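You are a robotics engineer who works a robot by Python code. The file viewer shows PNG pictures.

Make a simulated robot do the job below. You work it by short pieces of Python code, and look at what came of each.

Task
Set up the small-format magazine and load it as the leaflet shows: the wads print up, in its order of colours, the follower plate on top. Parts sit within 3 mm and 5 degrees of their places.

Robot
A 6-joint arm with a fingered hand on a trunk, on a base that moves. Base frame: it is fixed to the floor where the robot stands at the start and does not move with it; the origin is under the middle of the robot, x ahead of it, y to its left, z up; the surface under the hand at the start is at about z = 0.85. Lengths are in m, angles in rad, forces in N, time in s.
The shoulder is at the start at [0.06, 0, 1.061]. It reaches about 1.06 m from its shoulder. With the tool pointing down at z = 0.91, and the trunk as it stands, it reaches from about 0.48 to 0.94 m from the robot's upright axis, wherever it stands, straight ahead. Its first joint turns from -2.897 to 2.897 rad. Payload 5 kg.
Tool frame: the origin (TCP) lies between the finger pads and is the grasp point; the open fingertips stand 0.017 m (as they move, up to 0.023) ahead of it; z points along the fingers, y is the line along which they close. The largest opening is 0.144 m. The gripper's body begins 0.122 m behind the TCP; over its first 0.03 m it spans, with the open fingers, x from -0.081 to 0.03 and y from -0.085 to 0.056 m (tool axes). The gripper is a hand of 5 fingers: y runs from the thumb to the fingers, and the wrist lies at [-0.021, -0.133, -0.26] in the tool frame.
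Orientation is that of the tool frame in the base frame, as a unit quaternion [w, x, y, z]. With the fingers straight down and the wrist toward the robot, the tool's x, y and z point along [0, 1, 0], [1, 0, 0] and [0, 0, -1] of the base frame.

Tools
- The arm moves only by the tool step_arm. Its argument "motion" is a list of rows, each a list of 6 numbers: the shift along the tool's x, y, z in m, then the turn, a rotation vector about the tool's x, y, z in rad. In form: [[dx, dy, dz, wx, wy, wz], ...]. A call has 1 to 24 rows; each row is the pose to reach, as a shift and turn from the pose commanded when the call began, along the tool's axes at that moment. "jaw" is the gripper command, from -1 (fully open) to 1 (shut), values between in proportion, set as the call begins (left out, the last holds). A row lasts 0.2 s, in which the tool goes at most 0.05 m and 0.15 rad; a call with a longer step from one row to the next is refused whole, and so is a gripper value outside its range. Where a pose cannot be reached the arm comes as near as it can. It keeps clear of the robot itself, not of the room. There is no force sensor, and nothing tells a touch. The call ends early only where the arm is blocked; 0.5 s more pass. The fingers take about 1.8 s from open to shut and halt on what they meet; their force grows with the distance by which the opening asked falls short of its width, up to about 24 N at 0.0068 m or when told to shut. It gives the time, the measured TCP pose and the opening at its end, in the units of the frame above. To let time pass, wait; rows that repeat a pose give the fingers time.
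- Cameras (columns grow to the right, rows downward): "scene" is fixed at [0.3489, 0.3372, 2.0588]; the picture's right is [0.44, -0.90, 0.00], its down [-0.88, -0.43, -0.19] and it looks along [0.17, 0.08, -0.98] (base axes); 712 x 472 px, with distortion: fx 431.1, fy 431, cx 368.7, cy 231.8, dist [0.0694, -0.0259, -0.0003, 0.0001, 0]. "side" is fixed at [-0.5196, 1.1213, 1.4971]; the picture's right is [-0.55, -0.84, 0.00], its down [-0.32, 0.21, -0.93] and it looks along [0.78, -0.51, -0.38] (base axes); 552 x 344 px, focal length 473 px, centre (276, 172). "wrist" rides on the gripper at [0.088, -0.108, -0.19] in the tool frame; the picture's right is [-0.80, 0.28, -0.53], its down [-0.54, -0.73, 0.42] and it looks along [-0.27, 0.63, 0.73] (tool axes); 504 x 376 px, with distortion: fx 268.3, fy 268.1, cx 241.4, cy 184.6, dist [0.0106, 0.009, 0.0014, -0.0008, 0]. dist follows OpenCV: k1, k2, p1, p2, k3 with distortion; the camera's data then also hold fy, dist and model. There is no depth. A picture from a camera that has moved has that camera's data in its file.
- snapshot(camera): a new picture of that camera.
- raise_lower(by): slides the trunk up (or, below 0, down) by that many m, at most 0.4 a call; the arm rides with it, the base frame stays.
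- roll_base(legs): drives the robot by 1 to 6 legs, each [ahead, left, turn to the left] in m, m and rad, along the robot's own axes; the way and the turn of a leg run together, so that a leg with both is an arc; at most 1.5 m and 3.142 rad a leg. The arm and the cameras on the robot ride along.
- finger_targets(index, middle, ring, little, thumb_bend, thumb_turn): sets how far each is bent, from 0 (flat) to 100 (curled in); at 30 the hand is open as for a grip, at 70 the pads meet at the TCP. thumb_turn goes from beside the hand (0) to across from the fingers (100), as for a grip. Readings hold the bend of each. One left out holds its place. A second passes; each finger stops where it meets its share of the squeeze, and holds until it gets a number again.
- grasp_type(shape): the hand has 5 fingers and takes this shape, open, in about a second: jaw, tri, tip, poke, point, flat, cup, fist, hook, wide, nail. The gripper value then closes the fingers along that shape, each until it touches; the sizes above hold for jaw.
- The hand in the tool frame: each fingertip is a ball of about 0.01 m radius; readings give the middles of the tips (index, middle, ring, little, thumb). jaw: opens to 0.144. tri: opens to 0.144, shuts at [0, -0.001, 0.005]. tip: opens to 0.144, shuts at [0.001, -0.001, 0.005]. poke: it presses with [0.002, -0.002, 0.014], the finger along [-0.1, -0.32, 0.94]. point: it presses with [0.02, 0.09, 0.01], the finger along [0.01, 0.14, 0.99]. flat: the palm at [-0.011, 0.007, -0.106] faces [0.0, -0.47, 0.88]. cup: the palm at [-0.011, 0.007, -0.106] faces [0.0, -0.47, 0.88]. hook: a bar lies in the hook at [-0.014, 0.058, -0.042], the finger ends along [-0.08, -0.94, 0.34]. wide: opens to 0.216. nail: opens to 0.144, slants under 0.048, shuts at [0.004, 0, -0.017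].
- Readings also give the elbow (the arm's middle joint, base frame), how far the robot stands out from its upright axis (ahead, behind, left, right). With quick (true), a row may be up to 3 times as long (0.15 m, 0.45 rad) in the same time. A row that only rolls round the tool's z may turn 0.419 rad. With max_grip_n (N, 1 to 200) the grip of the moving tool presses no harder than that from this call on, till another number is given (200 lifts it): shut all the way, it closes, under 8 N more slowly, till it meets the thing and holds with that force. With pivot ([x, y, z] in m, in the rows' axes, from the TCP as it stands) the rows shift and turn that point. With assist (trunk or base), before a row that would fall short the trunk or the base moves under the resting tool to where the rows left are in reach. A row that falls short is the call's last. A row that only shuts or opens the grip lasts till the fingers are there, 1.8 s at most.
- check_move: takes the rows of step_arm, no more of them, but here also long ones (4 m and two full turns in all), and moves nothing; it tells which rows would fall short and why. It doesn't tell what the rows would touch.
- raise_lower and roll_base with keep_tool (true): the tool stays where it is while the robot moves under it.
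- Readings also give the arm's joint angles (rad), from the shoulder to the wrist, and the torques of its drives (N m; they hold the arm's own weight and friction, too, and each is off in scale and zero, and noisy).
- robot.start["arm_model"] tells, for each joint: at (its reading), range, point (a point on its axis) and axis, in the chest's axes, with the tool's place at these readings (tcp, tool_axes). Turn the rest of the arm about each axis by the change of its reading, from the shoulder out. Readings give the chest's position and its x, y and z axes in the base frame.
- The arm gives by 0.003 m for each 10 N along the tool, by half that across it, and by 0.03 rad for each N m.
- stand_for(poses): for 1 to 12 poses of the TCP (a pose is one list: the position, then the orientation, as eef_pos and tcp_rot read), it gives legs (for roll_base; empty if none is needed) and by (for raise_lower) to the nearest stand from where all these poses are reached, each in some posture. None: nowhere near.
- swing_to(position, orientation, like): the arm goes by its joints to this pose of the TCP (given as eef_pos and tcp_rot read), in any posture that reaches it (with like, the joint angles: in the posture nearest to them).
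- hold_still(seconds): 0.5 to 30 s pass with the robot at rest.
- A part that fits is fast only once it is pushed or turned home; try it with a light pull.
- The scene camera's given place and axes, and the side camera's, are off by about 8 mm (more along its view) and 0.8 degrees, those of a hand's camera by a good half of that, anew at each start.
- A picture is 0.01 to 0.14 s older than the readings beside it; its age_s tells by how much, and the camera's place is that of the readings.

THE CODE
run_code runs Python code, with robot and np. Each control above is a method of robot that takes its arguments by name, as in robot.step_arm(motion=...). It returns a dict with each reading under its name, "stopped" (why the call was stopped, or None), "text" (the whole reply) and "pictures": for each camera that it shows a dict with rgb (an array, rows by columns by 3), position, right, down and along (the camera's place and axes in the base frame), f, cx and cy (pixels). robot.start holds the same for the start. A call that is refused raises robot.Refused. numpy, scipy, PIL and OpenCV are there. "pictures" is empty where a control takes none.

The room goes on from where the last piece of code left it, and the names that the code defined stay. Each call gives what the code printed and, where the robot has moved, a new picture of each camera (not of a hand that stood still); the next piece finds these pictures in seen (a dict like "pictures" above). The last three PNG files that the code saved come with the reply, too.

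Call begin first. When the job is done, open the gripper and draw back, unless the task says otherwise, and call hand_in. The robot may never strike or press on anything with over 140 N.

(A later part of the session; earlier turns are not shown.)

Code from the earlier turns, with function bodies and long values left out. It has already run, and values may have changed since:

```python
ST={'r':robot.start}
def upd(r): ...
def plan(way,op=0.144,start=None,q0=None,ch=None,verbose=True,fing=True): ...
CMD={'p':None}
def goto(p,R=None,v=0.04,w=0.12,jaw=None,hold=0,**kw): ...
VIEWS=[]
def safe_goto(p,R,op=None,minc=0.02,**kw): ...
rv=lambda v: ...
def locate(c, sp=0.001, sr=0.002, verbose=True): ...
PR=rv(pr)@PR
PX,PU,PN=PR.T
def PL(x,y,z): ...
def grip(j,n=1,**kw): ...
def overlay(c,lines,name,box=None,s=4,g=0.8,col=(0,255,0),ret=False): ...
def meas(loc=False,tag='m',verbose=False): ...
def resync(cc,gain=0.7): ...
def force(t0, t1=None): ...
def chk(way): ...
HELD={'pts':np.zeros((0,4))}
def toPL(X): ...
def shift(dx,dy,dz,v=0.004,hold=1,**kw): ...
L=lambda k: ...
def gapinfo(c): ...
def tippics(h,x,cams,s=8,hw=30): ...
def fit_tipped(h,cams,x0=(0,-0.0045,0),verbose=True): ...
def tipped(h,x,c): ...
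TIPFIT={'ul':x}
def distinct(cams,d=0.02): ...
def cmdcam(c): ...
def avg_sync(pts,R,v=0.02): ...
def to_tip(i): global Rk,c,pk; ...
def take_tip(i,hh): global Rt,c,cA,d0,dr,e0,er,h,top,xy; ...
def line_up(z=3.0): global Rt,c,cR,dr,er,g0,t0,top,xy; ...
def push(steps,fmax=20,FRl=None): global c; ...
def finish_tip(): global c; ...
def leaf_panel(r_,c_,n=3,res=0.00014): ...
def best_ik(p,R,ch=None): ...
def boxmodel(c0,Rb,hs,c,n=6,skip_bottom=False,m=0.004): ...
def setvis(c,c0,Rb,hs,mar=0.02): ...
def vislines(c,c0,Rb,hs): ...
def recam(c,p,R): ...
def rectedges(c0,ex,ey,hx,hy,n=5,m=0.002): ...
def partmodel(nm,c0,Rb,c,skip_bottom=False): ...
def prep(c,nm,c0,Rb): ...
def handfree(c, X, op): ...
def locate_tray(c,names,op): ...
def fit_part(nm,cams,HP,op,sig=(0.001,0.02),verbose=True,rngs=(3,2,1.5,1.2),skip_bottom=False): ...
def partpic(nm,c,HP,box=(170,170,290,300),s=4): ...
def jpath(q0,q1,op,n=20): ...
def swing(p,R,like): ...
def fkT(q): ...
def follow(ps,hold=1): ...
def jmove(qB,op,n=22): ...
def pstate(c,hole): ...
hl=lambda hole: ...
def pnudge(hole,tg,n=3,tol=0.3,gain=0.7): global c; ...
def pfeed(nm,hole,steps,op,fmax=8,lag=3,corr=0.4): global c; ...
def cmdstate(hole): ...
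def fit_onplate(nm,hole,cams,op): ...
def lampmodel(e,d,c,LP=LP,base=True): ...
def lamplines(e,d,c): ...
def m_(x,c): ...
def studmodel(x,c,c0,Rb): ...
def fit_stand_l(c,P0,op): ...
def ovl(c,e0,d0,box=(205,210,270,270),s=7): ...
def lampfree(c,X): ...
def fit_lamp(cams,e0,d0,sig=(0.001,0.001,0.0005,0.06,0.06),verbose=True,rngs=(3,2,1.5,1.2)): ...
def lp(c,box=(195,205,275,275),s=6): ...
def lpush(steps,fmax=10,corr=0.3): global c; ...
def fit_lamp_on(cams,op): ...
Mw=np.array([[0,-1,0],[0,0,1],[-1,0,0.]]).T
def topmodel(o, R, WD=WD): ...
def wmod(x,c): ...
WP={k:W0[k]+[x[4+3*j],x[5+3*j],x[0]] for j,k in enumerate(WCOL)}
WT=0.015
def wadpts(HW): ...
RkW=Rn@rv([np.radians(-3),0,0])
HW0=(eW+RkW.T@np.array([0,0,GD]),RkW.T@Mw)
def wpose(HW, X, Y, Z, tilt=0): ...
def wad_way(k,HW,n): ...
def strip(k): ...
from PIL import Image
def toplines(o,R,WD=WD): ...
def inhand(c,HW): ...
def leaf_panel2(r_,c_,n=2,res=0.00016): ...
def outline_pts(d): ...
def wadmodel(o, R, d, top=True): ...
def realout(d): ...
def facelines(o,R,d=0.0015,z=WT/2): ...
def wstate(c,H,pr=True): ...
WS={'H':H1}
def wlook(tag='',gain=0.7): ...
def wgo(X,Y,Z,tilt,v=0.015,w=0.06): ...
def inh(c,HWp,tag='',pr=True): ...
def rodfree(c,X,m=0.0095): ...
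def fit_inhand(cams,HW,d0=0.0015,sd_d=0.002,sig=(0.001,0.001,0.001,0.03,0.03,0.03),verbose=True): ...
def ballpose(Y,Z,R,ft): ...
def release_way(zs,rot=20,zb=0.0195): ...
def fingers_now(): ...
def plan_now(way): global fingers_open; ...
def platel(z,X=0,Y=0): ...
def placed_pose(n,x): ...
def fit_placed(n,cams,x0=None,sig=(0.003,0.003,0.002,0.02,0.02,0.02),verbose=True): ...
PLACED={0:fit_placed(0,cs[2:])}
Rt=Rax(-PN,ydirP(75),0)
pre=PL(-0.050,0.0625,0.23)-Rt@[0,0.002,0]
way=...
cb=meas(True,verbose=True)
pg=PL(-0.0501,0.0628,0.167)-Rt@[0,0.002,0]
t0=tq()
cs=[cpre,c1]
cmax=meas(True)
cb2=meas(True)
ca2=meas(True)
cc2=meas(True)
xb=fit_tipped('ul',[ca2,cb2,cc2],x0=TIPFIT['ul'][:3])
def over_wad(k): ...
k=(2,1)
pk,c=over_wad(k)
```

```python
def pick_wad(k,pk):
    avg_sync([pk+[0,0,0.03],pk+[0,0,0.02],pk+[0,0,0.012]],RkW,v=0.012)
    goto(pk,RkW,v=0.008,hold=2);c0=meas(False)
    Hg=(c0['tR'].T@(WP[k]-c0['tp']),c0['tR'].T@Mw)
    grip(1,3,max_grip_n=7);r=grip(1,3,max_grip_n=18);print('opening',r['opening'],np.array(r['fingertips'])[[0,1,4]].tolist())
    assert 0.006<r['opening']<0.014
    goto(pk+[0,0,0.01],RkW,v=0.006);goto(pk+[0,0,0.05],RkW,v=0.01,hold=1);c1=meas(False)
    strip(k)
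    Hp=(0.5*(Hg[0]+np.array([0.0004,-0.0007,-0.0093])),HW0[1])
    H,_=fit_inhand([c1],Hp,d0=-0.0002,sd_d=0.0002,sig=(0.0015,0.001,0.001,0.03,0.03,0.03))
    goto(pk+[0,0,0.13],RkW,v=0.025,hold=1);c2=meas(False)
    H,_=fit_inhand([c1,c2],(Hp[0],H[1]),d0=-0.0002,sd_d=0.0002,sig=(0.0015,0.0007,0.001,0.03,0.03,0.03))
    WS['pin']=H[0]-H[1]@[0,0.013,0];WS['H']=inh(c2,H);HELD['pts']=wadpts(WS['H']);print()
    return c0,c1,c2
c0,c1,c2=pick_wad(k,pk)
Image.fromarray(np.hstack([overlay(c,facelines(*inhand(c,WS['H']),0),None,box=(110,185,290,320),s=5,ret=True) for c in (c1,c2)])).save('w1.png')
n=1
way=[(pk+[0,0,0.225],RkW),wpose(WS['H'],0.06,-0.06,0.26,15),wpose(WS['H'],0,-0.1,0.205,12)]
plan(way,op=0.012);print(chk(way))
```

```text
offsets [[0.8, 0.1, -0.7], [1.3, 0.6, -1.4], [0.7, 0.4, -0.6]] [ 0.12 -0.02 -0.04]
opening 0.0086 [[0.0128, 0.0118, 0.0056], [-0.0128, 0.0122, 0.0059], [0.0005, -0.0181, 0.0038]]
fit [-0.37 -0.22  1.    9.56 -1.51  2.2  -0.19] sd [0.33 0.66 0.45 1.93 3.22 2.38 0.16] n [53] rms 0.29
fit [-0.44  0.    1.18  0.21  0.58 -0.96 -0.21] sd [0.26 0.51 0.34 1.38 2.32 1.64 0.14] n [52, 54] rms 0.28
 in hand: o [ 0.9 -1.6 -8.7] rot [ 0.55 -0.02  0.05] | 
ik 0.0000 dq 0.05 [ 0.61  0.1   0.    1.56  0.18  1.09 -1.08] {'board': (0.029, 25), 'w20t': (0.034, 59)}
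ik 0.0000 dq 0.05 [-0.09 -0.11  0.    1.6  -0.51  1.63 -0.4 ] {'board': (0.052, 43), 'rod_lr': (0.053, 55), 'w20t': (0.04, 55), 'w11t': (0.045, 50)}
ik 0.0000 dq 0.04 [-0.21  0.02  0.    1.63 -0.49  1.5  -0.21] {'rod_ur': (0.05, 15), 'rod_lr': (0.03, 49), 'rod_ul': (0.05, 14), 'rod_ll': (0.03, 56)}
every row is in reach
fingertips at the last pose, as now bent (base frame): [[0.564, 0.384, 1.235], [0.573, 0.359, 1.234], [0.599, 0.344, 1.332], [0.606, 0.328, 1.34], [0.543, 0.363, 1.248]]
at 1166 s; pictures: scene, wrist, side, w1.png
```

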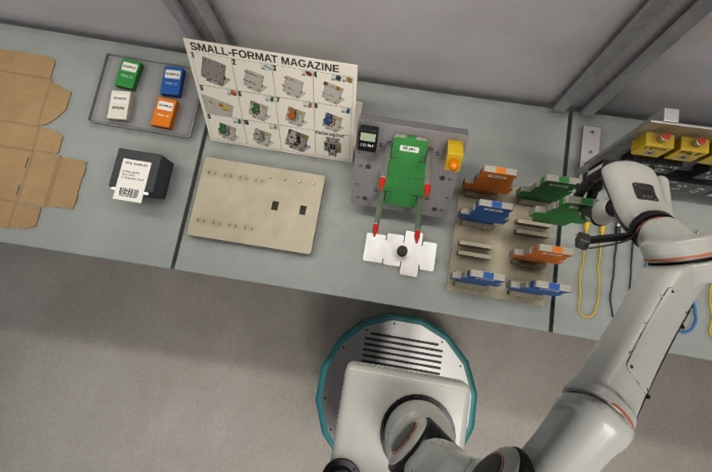

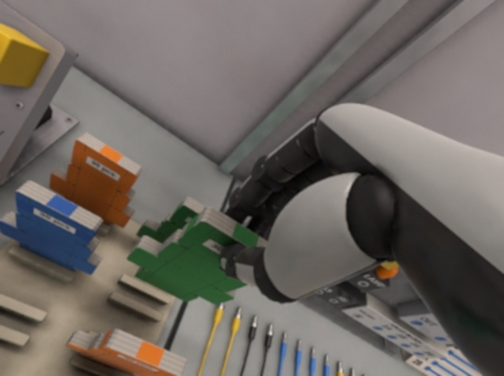

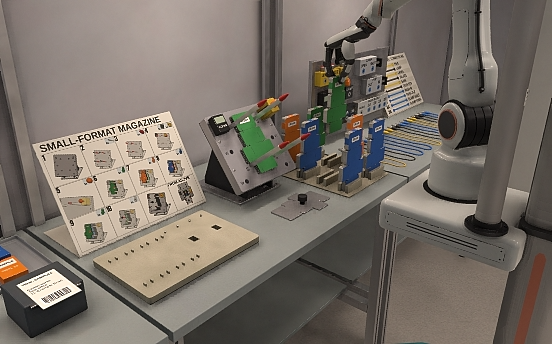

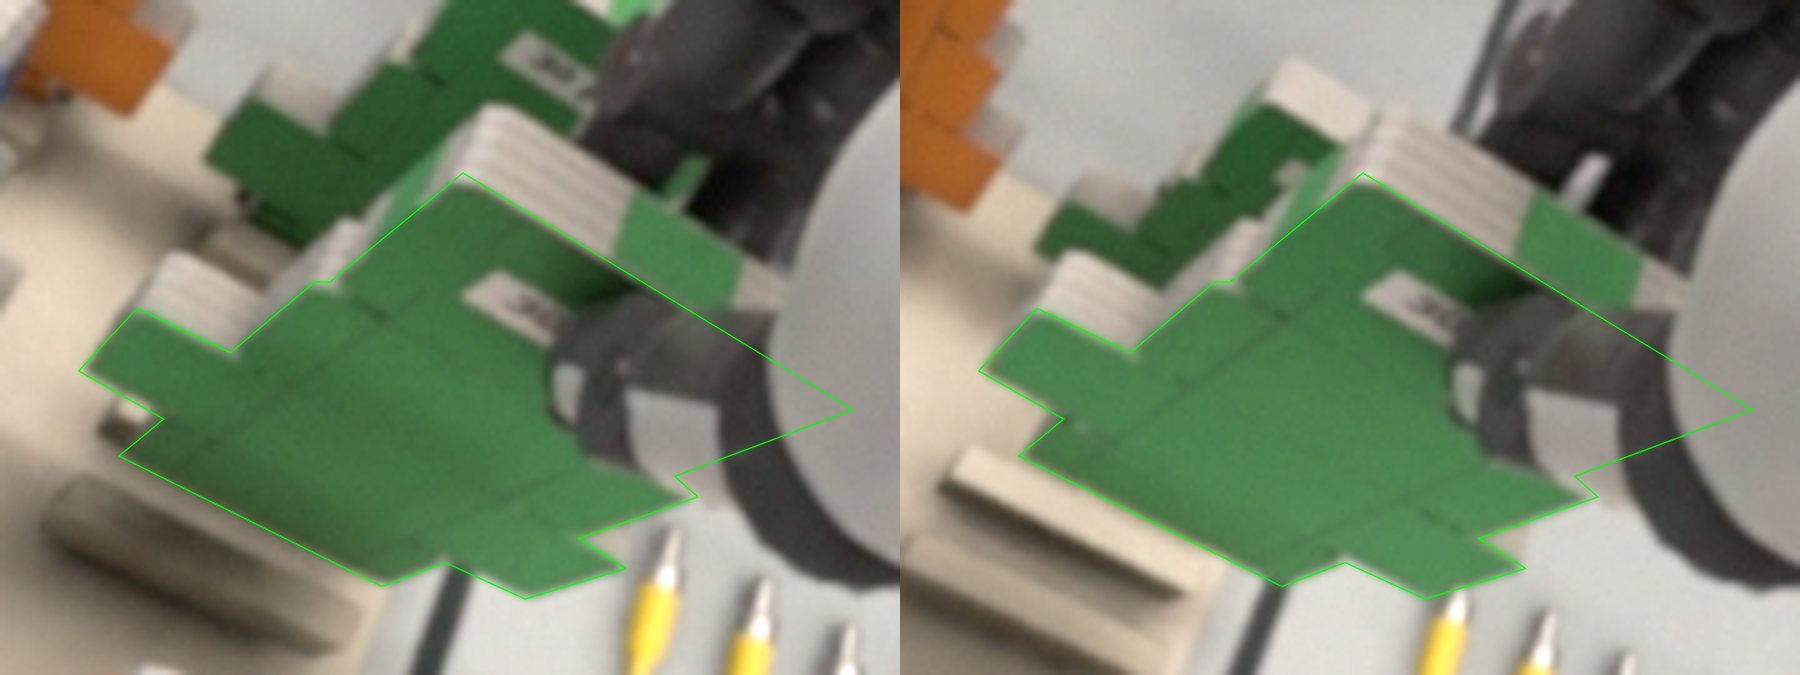

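```python
def carry(way):
    for w_ in way[:-1]:goto(*w_,v=0.03,w=0.08)
    goto(*way[-2],hold=1)
    H=WS['H'];WS['H']=(H[0],H[1]@rv([np.radians(1.8),0,0]));c,s=wlook(gain=0.6)
    wgo(0,-0.1,0.205,12,v=0.025);c,s=wlook(gain=0.6);return c
def lower(n,tilt=11.5):
    zs=WT*n;Y_=-0.0997-0.022*zs;cs=[]
    Zs=[z for z in (0.185,0.16,0.135,0.105,0.07,0.04) if z>zs+0.022]+[zs+0.015,zs+0.004]
    for Z_ in Zs:
        wgo(0,Y_,Z_,tilt,v=0.008);c,s=wlook(gain=0.6);cs.append(c)
        if abs(s[0][2]-Z_*1000)>4 or abs(s[0][0])>3.5: print('CHECK');raise RuntimeError('off')
    return cs
c=carry(way);cs=lower(1)
Image.fromarray(np.hstack([overlay(c,facelines(*inhand(c,WS['H']),0),None,box=(70,130,300,360),s=4,ret=True) for c in cs[-2:]])).save('w1.png')
```

```text
in hand: o [ 1.  -2.1 -8.8] rot [2.72 0.03 0.05] | bottom [ 62.8 -56.7 253.3] top [ 62.3 135.  312.2] tilt 17.1 roll 0.1 yaw 0.12
 in hand: o [ 0.9 -2.3 -8.7] rot [ 3.2  -0.51 -0.31] | bottom [  -1.7 -102.2  203.6] top [ -0.7  93.3 247.9] tilt 12.8 roll 0.2 yaw -0.33
 in hand: o [ 0.8 -2.4 -8.7] rot [ 3.26 -0.56 -0.33] | bottom [   1.1 -100.1  185.3] top [  0.4  96.3 225.8] tilt 11.6 roll 0.1 yaw 0.21
 in hand: o [ 0.9 -2.4 -8.7] rot [ 3.37 -0.41 -0.25] | bottom [ -1.1 -98.2 160.3] top [ -1.3  98.4 199.4] tilt 11.3 roll -0.3 yaw 0.12
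 in hand: o [ 0.9 -2.5 -8.7] rot [ 3.45 -0.58 -0.27] | bottom [ -1.5 -99.6 136.3] top [ -0.7  97.  175.3] tilt 11.2 roll 0.3 yaw -0.28
 in hand: o [ 0.9 -2.3 -8.6] rot [ 3.4  -0.06 -0.31] | bottom [   0.1 -100.3  104.2] top [  0.1  96.1 144.7] tilt 11.6 roll -0.7 yaw 0.13
 in hand: o [ 1.  -2.3 -8.7] rot [ 3.51 -0.08 -0.35] | bottom [  0.4 -99.8  69.8] top [  1.1  96.5 110.7] tilt 11.8 roll -0.1 yaw -0.16
 in hand: o [ 0.9 -2.3 -8.7] rot [ 3.62 -0.06 -0.3 ] | bottom [  -1.  -100.7   38.3] top [-0.4 95.9 78.2] tilt 11.5 roll 0.2 yaw -0.23
 in hand: o [ 0.9 -2.4 -8.7] rot [ 3.63 -0.08 -0.42] | bottom [   0.3 -100.9   30.4] top [ 1.2 95.4 71. ] tilt 11.7 roll -0.1 yaw -0.24
 in hand: o [ 0.9 -2.3 -8.7] rot [ 3.54 -0.05 -0.31] | bottom [  1.1 -99.7  20.1] top [-0.6 96.9 59.4] tilt 11.3 roll 0.3 yaw 0.44
at 1182 s; pictures: scene, wrist, side, w1.png
```

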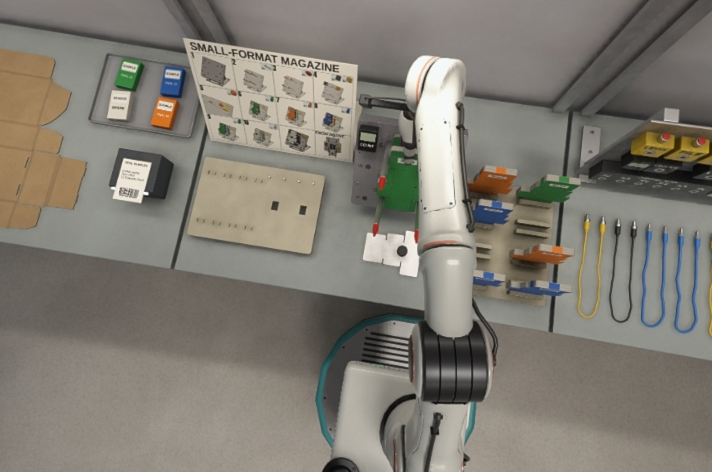

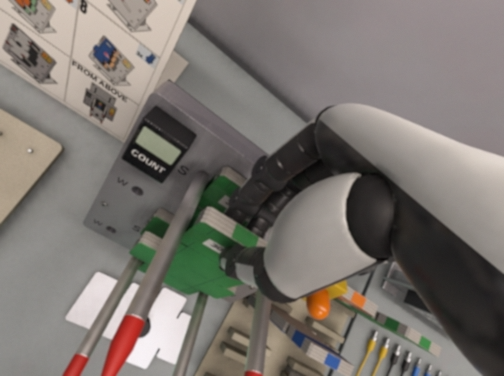

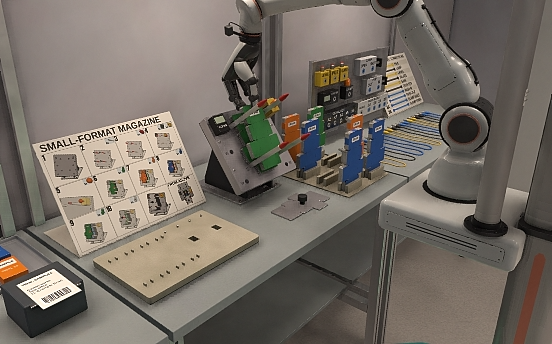

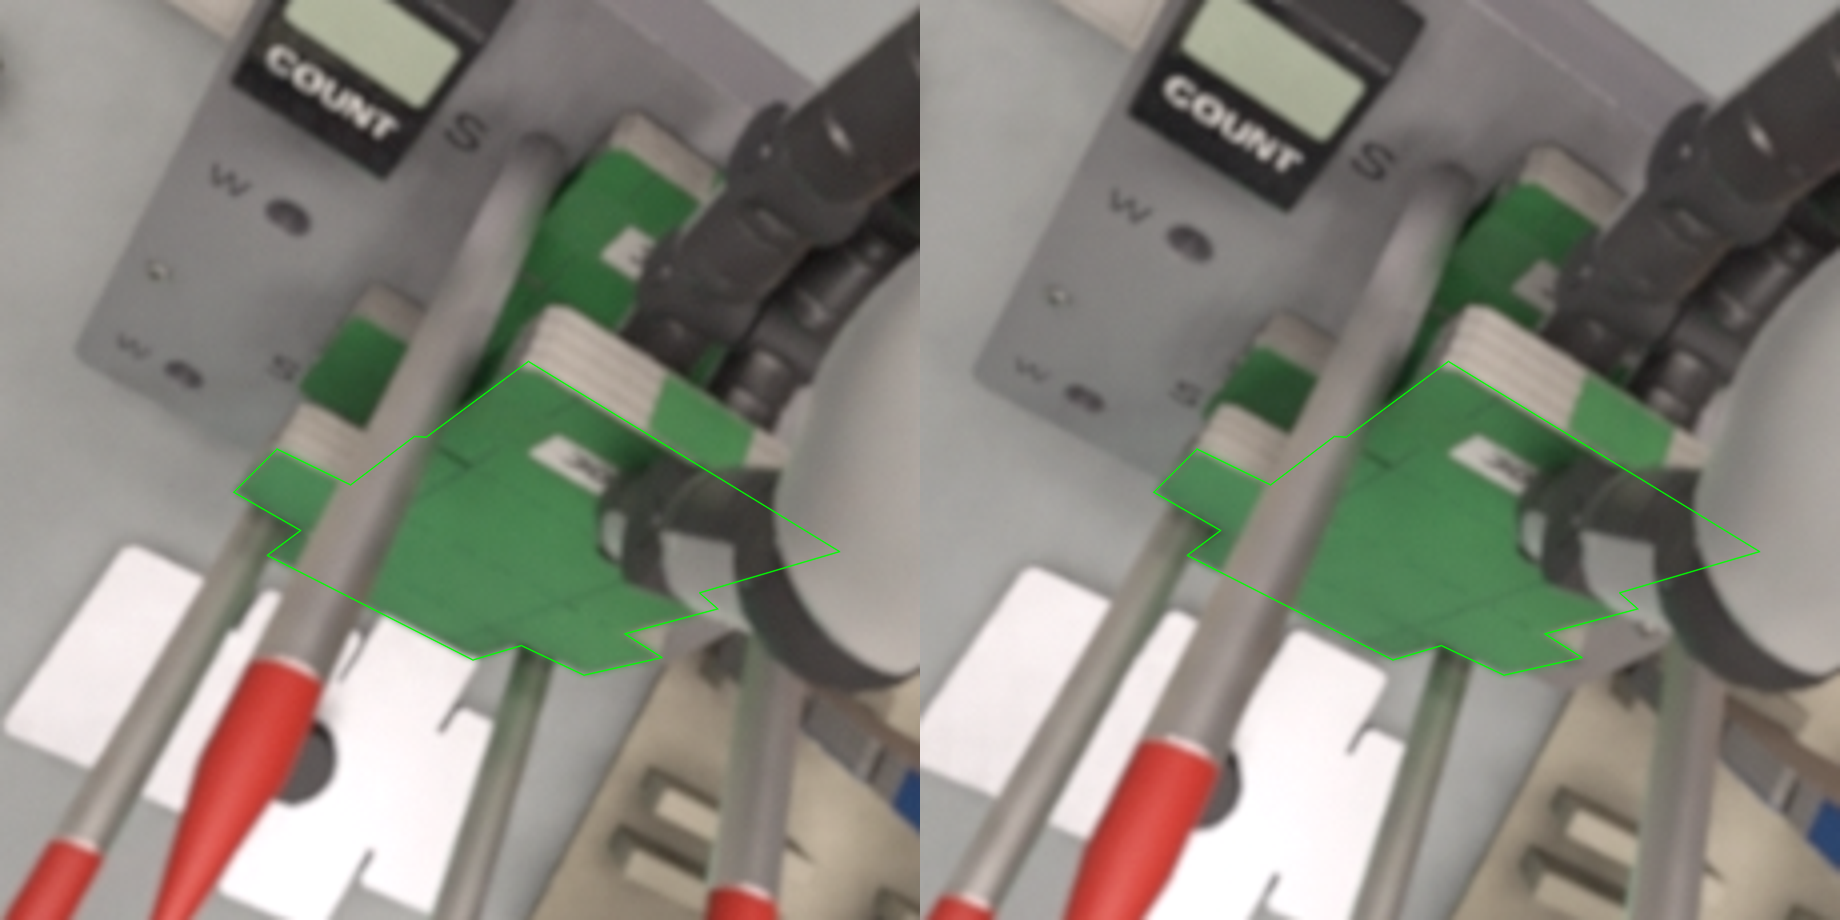

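```python
def touchdown(n,tilt=11.5,zs=None):
    zs=WT*n if zs is None else zs;Y_=-0.0997-0.022*zs
    for i in range(3):
        wgo(0,Y_,zs+0.0015,tilt,v=0.004);c,s=wlook(gain=0.6)
        if abs(s[0][0]+s[1][0])/2<0.6 and abs(s[0][0])<1.1 and abs(s[1][0])<1.1:break
    goto(CMD['p']-PN*0.0022,v=0.003,hold=1);c,s=wlook(gain=0.0)
    return s
def release(n,zs=None):
    zs=WT*n if zs is None else zs
    upd(robot.finger_targets(thumb_bend=59));r=upd(robot.finger_targets(thumb_bend=50))
    HELD['pts']=np.zeros((0,4));c=meas(True);resync(c,0.5)
    b,way=release_way(zs,zb=0.0185);print('balls',np.round(b*1000,1),np.array(r['fingertips'])[[0,1,4]].tolist())
    way+=[(PL(0,0.15,max(zs+0.10,0.17)),RkW),(PL(0.05,0.125,0.25),RkW)]
    t=chk(way).split('\n')[0];assert t.startswith('every row'),t
    return way,c
def withdraw(way):
    cs=[]
    goto(*way[0],v=0.004,w=0.04,hold=1);cs.append(meas(True))
    goto(*way[1],v=0.003);goto(*way[2],v=0.002,hold=1);cs.append(meas(True))
    goto(*way[3],v=0.01);goto(*way[4],v=0.02,hold=1);cs.append(meas(True))
    goto(*way[5],v=0.03,hold=1);cs.append(meas(True))
    goto(*way[6],v=0.03,hold=1);cs.append(meas(True))
    return cs
s=touchdown(1);way,c=release(1);plan_now(way)
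```

```text
in hand: o [ 1.  -2.4 -8.7] rot [ 3.78 -0.09 -0.23] | bottom [   0.5 -100.1   16.1] top [-0.1 96.3 56.4] tilt 11.6 roll -0.0 yaw 0.19
 in hand: o [ 0.9 -2.3 -8.6] rot [ 3.64 -0.06 -0.32] | bottom [   0.5 -100.    14.3] top [ 0.4 96.6 54. ] tilt 11.4 roll 0.0 yaw 0.01
balls [ 1.  83.7 43.2] [[0.0129, 0.0132, 0.0059], [-0.0118, 0.0134, 0.0055], [-0.0028, -0.0475, 0.0039]]
ik 0.0000 dq 0.11 [-0.18  0.27  0.    1.67 -0.36  0.8   0.07] {'plate': (0.019, 14), 'rod_ur': (0.02, 12), 'rod_ul': (0.022, 11), 'counter': (0.057, 14), 'sensor': (0.044, 27), 'lamp': (0.051, 27)}
ik 0.0000 dq 0.05 [-0.18  0.29  0.    1.63 -0.36  0.83  0.05] {'plate': (0.016, 14), 'rod_ur': (0.027, 12), 'rod_ul': (0.028, 11), 'counter': (0.057, 11), 'sensor': (0.052, 27)}
ik 0.0000 dq 0.05 [-0.18  0.31  0.    1.57 -0.37  0.87  0.02] {'plate': (0.02, 11), 'rod_ur': (0.03, 13), 'rod_ul': (0.032, 13), 'counter': (0.058, 11)}
ik 0.0000 dq 0.04 [-0.18  0.3   0.    1.51 -0.38  0.94 -0.01] {'plate': (0.028, 11), 'rod_ur': (0.033, 13), 'rod_ul': (0.035, 13)}
ik 0.0000 dq 0.03 [-0.19  0.2   0.    1.54 -0.4   1.03 -0.04] {'plate': (0.056, 11), 'rod_ur': (0.043, 13), 'rod_ul': (0.044, 13)}
ik 0.0000 dq 0.07 [-0.22 -0.06  0.    1.8  -0.44  0.84  0.12] {'rod_ur': (0.048, 13), 'rod_ul': (0.049, 13)}
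ik 0.0000 dq 0.05 [-0.13 -0.3   0.    1.96 -0.36  0.92 -0.06] {'rod_ur': (0.05, 13)}
at 1186 s; pictures: scene, wrist, side
```

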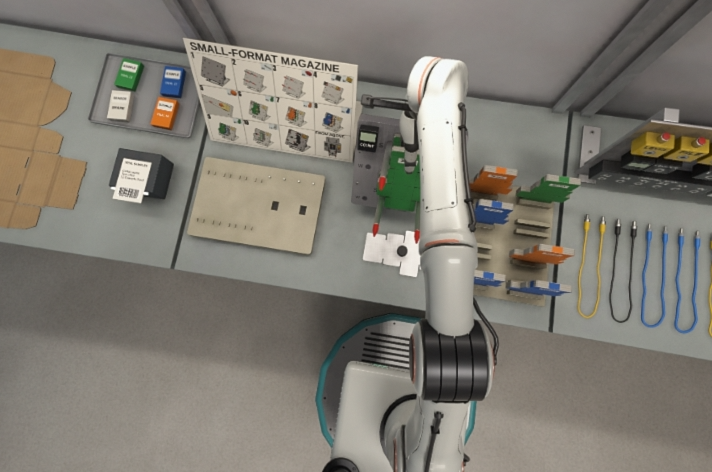

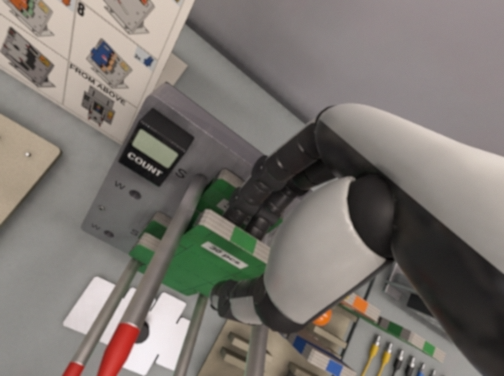

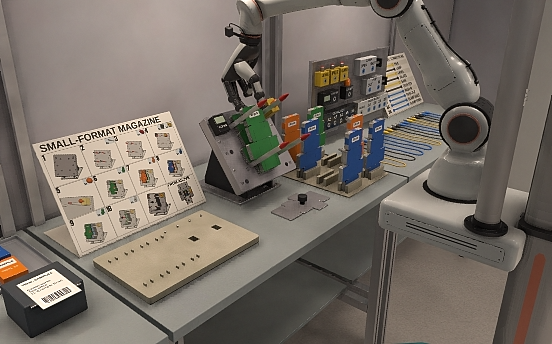

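```python
cs=withdraw(way)
def report(n,cs):
    PLACED[n]=fit_placed(n,cs[1:],x0=np.r_[0,-0.001-0.026*WT*n,0,0,0,0])
    ims=[overlay(c,facelines(*placed_pose(n,PLACED[n]),0),None,box=(20,110,300,376),s=3,ret=True) for c in (cs[2],cs[4])]
    Image.fromarray(np.hstack(ims)).save('w1.png')
    r=robot.snapshot(camera='side');im=r['pictures']['side']['rgb']
    Image.fromarray(im[80:200,190:330]).resize((980,840),Image.BICUBIC).save('w2.png')
report(1,cs)
```

```text
fit [ 0.39 -1.62 -0.85  5.42 -3.96  1.79] sd [0.14 0.26 0.34 2.07 3.23 1.51] n [30, 35, 42, 39] rms 0.27
wad 1 offset mm [ 0.4 -1.6 -0.8] deg [ 0.31 -0.23  0.1 ]
at 1197 s; pictures: scene, wrist, side, w1.png, w2.png
```

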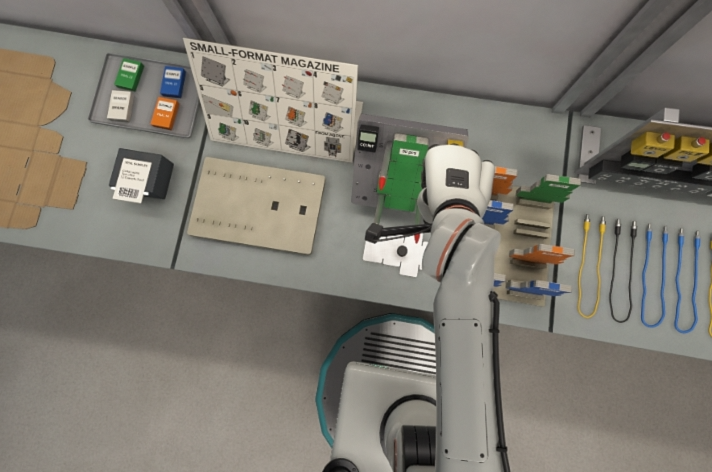

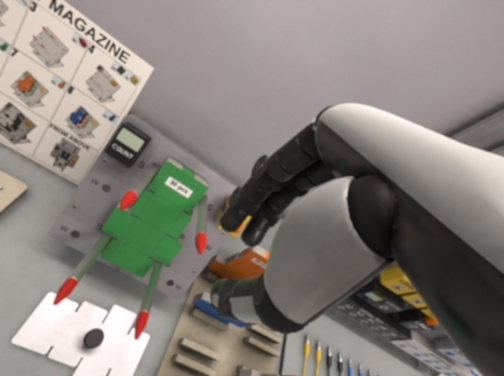

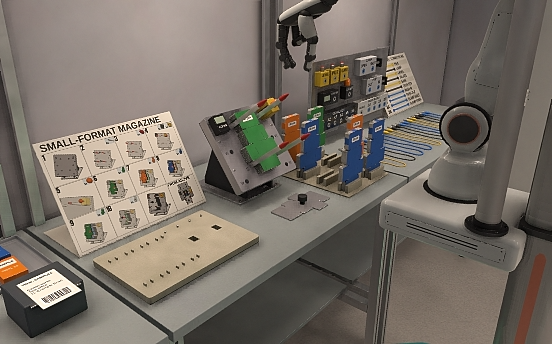

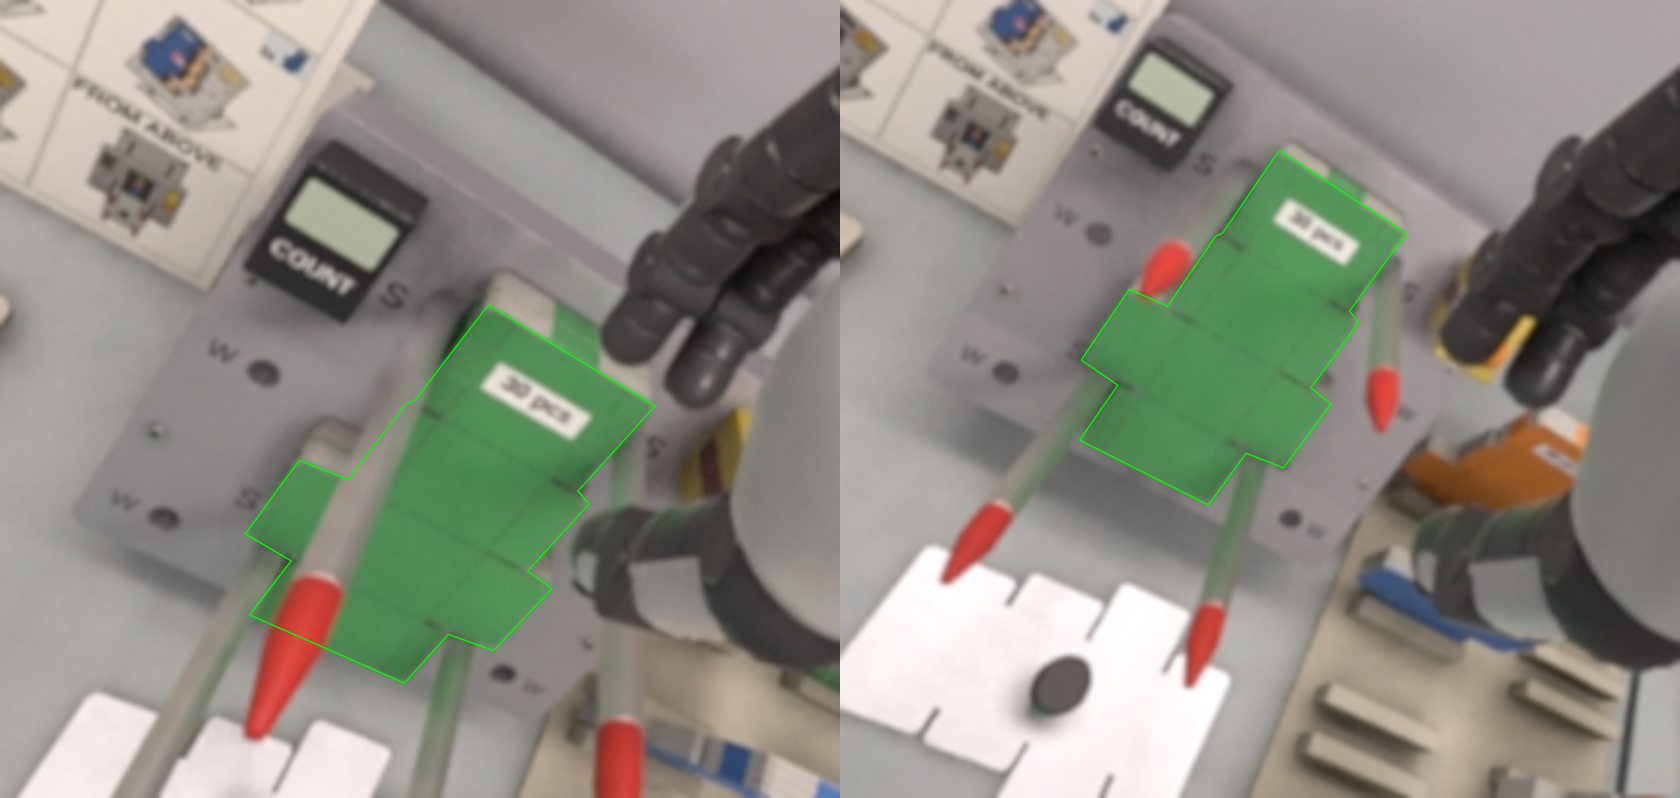

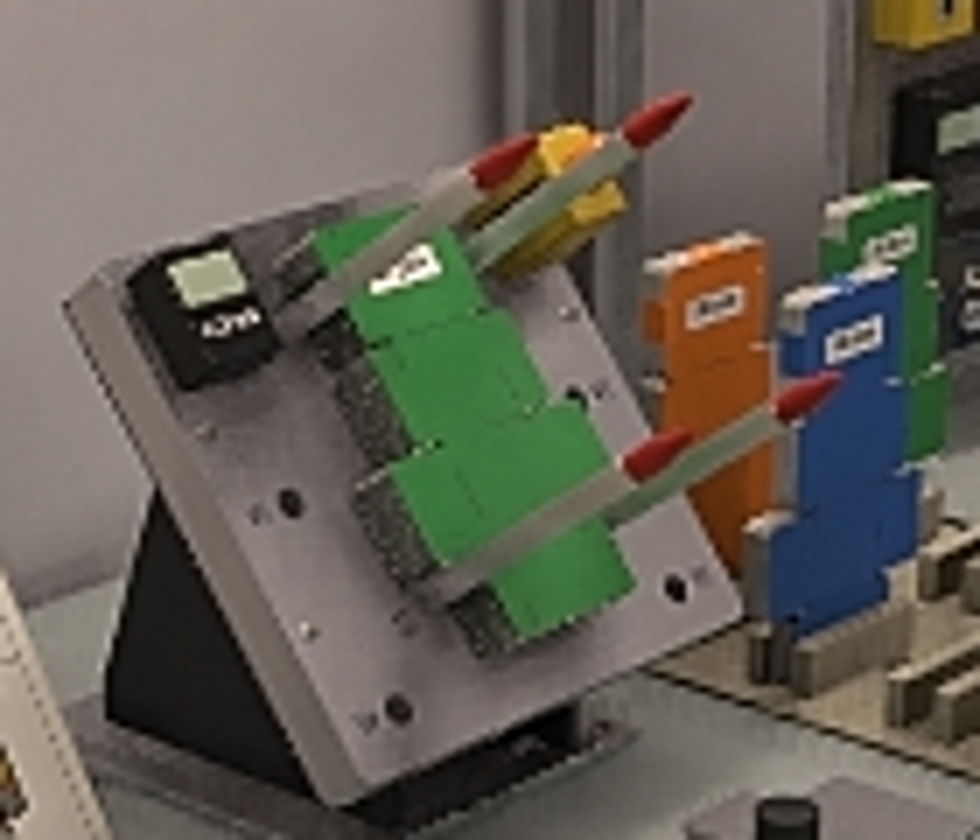

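```python
k=(3,0)
goto(np.r_[0.66,-0.034,1.24],RkW,v=0.035)
pk,c=over_wad(k)
print(c['tp']-CMD['p'],ST['r']['joint angles'],ST['r']['opening'])
overlay(c,toplines(WP[k],Mw),'w1.png',box=(110,160,330,340),s=4)
```

```text
every row is in reach
[ 0.0007  0.0023 -0.002 ] [0.257, 0.26, 0.0, 1.841, 0.326, 0.456, -0.728] 0.0344
at 1204 s; pictures: scene, wrist, side, w1.png
```

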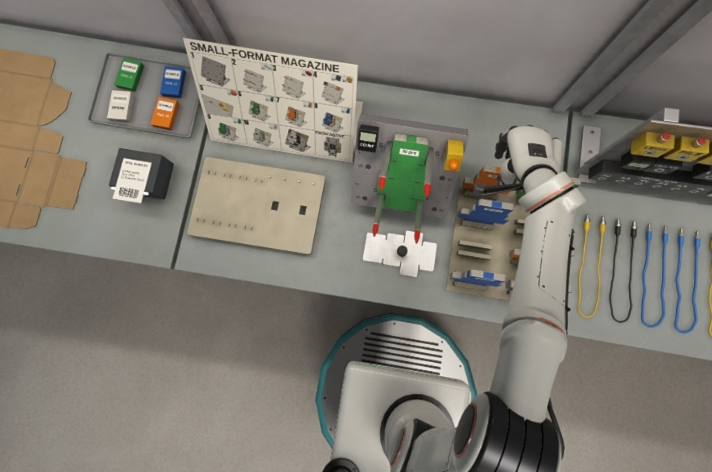

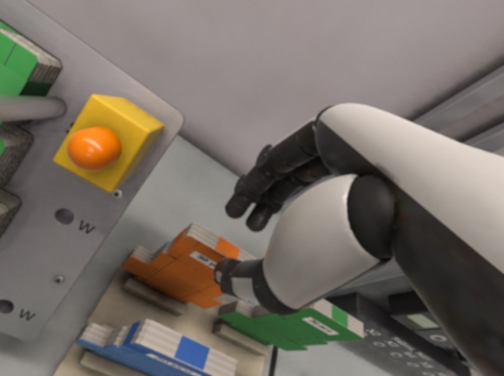

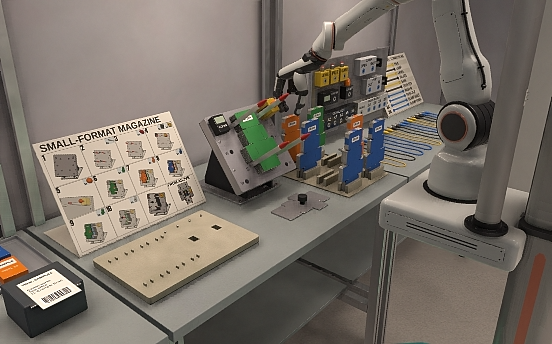

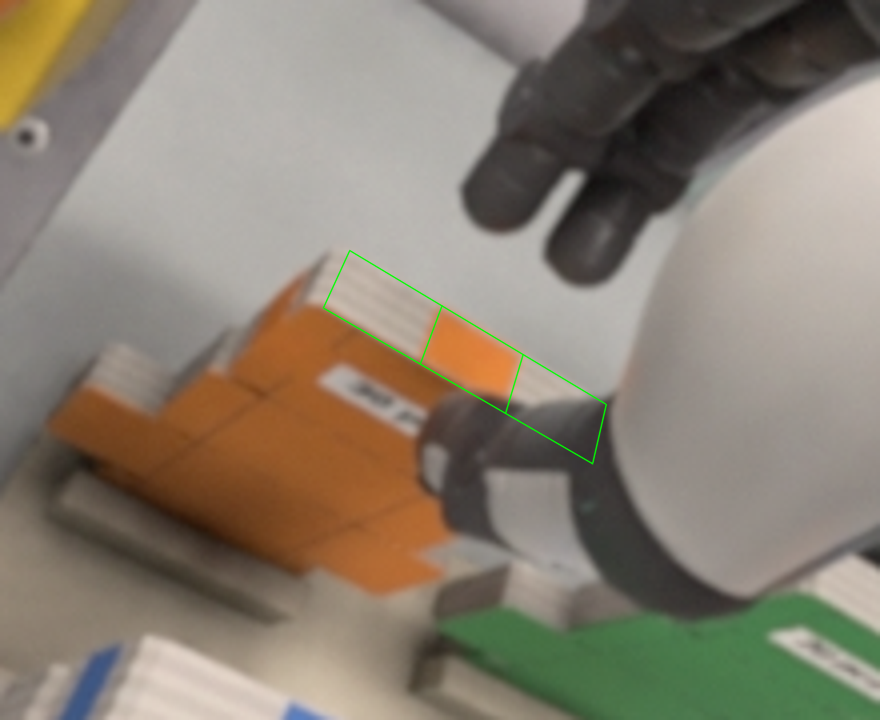

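```python
c0,c1,c2=pick_wad(k,pk)
Image.fromarray(np.hstack([overlay(c,facelines(*inhand(c,WS['H']),0),None,box=(110,185,290,320),s=5,ret=True) for c in (c1,c2)])).save('w1.png')
n=2
way=[(pk+[0,0,0.235],RkW),(np.r_[0.65,-0.03,pk[2]+0.235],RkW),wpose(WS['H'],0.06,-0.06,0.26,15),wpose(WS['H'],0,-0.1,0.205,12)]
plan(way,op=0.012);print(chk(way))
```

```text
offsets [[-0.6, 0.7, -0.5], [-0.2, 0.9, -1.5], [-0.2, 0.2, -2.0]] [-0.06  0.18  0.05]
opening 0.0073 [[0.0133, 0.0117, 0.0061], [-0.0128, 0.0122, 0.0061], [-0.0004, -0.0178, 0.004]]
fit [ 0.43 -0.33  1.65  7.05 11.41 -0.36 -0.24] sd [0.34 0.66 0.45 1.89 3.37 2.18 0.17] n [54] rms 0.32
fit [ 0.23  0.02  1.88  0.83 -1.95  0.63 -0.22] sd [0.26 0.5  0.34 1.34 2.34 1.55 0.14] n [54, 56] rms 0.30
 in hand: o [ 0.6 -2.2 -8.4] rot [0.47 0.44 0.03] | 
ik 0.0000 dq 0.05 [ 0.26  0.15  0.    1.48 -0.04  0.98 -0.61] {'plate': (0.029, 59), 'sensor': (0.039, 59), 'lamp': (0.049, 62), 'w31t': (0.041, 46)}
ik 0.0000 dq 0.06 [ 0.37 -0.3   0.    1.94  0.05  1.   -0.76] {'sensor': (0.039, 59), 'lamp': (0.045, 59), 'w20t': (0.032, 55)}
ik 0.0000 dq 0.09 [-0.09 -0.11  0.    1.6  -0.52  1.63 -0.38] {'rod_lr': (0.046, 55)}
ik 0.0000 dq 0.04 [-0.21  0.02  0.    1.63 -0.49  1.5  -0.2 ] {'rod_ur': (0.049, 15), 'rod_lr': (0.03, 49), 'rod_ul': (0.05, 14), 'rod_ll': (0.03, 56)}
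every row is in reach
fingertips at the last pose, as now bent (base frame): [[0.566, 0.384, 1.236], [0.573, 0.36, 1.236], [0.601, 0.344, 1.334], [0.607, 0.328, 1.341], [0.544, 0.365, 1.25]]
at 1213 s; pictures: scene, wrist, side, w1.png
```

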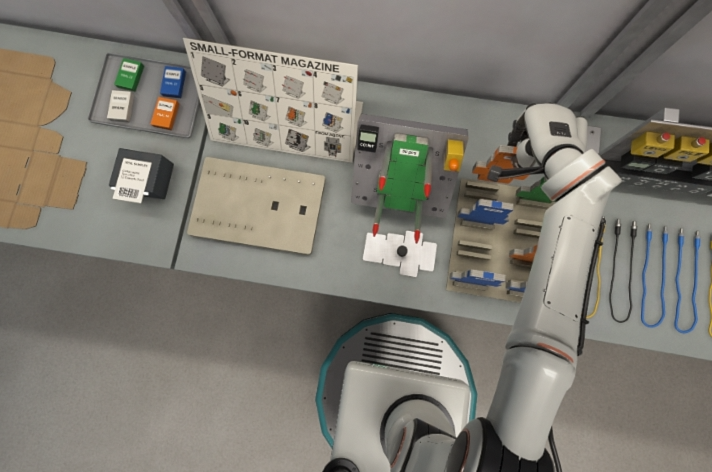

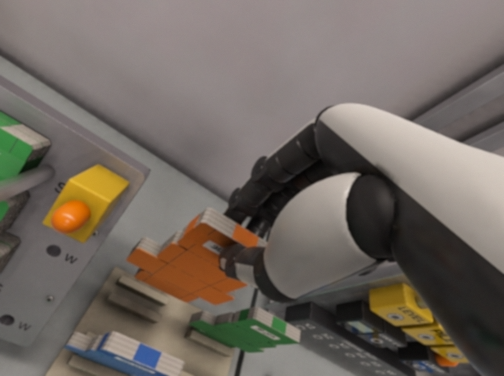

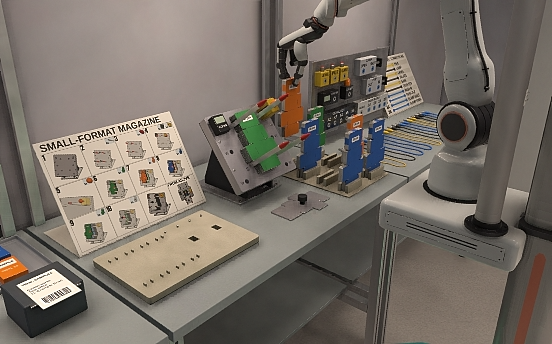

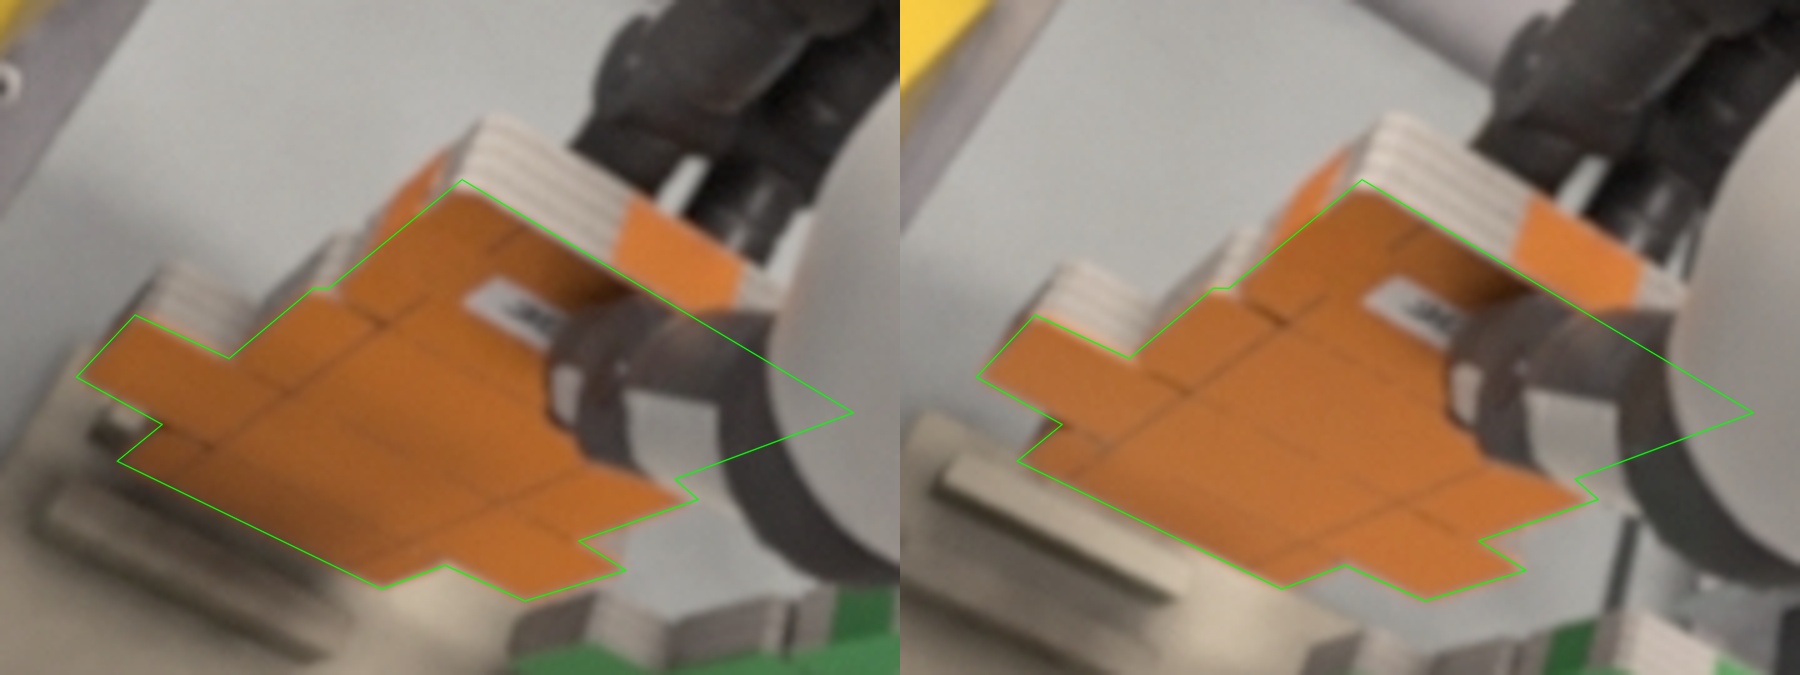

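```python
c=carry(way);cs=lower(2)
Image.fromarray(np.hstack([overlay(c,facelines(*inhand(c,WS['H']),0),None,box=(70,130,300,360),s=4,ret=True) for c in cs[-1:]])).save('w1.png')
```

```text
in hand: o [ 0.7 -2.7 -8.4] rot [ 3.19  0.28 -0.87] | bottom [ 56.7 -55.4 252.9] top [ 59.9 135.4 314.5] tilt 17.9 roll 0.1 yaw -0.97
 in hand: o [ 0.7 -2.9 -8.3] rot [ 3.98  0.55 -1.  ] | bottom [ -1.4 -99.9 201.6] top [ -0.8  95.6 246.2] tilt 12.8 roll -0.3 yaw -0.12
 in hand: o [ 0.7 -2.8 -8.4] rot [ 3.98 -0.65 -0.25] | bottom [  2.9 -99.  184.7] top [ -0.1  97.2 225.7] tilt 11.8 roll 1.2 yaw 0.64
 in hand: o [ 0.8 -2.9 -8.5] rot [ 4.21 -0.71  0.06] | bottom [   1.9 -100.5  160.1] top [  1.1  96.  199.8] tilt 11.4 roll -0.1 yaw 0.26
 in hand: o [ 1.1 -2.6 -8.4] rot [ 2.75 -0.51  1.08] | bottom [   4.  -100.7  140.2] top [ -0.3  96.8 174.6] tilt 9.9 roll -0.1 yaw 1.25
CHECK
Traceback (most recent call last):
  File "code218", line 1, in <module>
    c=carry(way);cs=lower(2)
                    ~~~~~^^^
  File "code213", line 11, in lower
    if abs(s[0][2]-Z_*1000)>4 or abs(s[0][0])>3.5: print('CHECK');raise RuntimeError('off')
                                                                  ^^^^^^^^^^^^^^^^^^^^^^^^^
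RuntimeError: off
at 1225 s; pictures: scene, wrist, side
```

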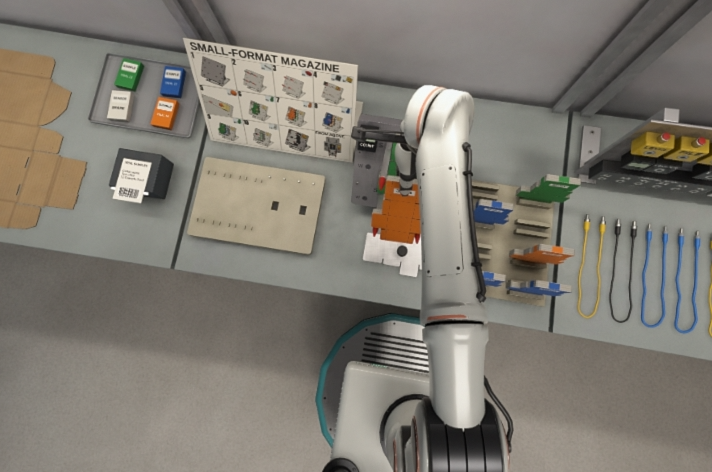

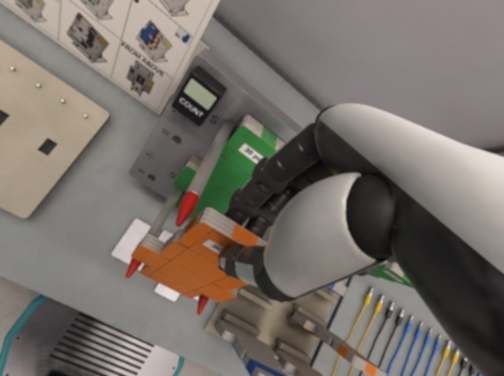

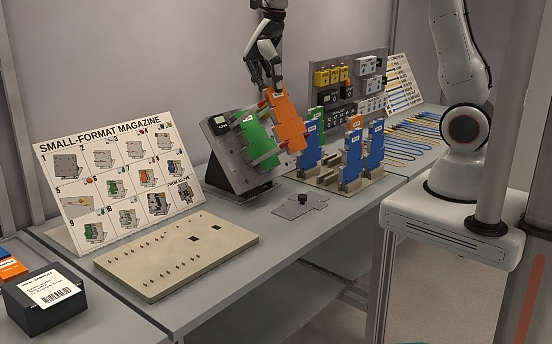

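```python
vs=[locate(v,verbose=False) for v in VIEWS[-3:]]
ims=[overlay(c,[],None,box=(100,190,270,330),s=5,ret=True) for c in vs[-2:]]
ims2=[overlay(c,facelines(*inhand(c,WS['H']),0),None,box=(100,190,270,330),s=5,ret=True) for c in vs[-2:]]
Image.fromarray(np.vstack([np.hstack(ims),np.hstack(ims2)])).save('w1.png')
r=robot.snapshot(camera='scene');im=r['pictures']['scene']['rgb']
Image.fromarray(im[150:280,350:450]).resize((800,1040),Image.BICUBIC).save('w2.png')
r=robot.snapshot(camera='side');im=r['pictures']['side']['rgb']
Image.fromarray(im[70:190,220:330]).resize((990,1080),Image.BICUBIC).save('w3.png')
print(ST['r']['fingertips'])
```

```text
[[0.0112, 0.0132, 0.0069], [-0.0123, 0.0135, 0.0061], [-0.0363, -0.0061, -0.0927], [-0.0526, -0.0077, -0.1001], [0.0012, -0.0177, 0.0036]]
at 1225 s; pictures: w1.png, w2.png, w3.png
```

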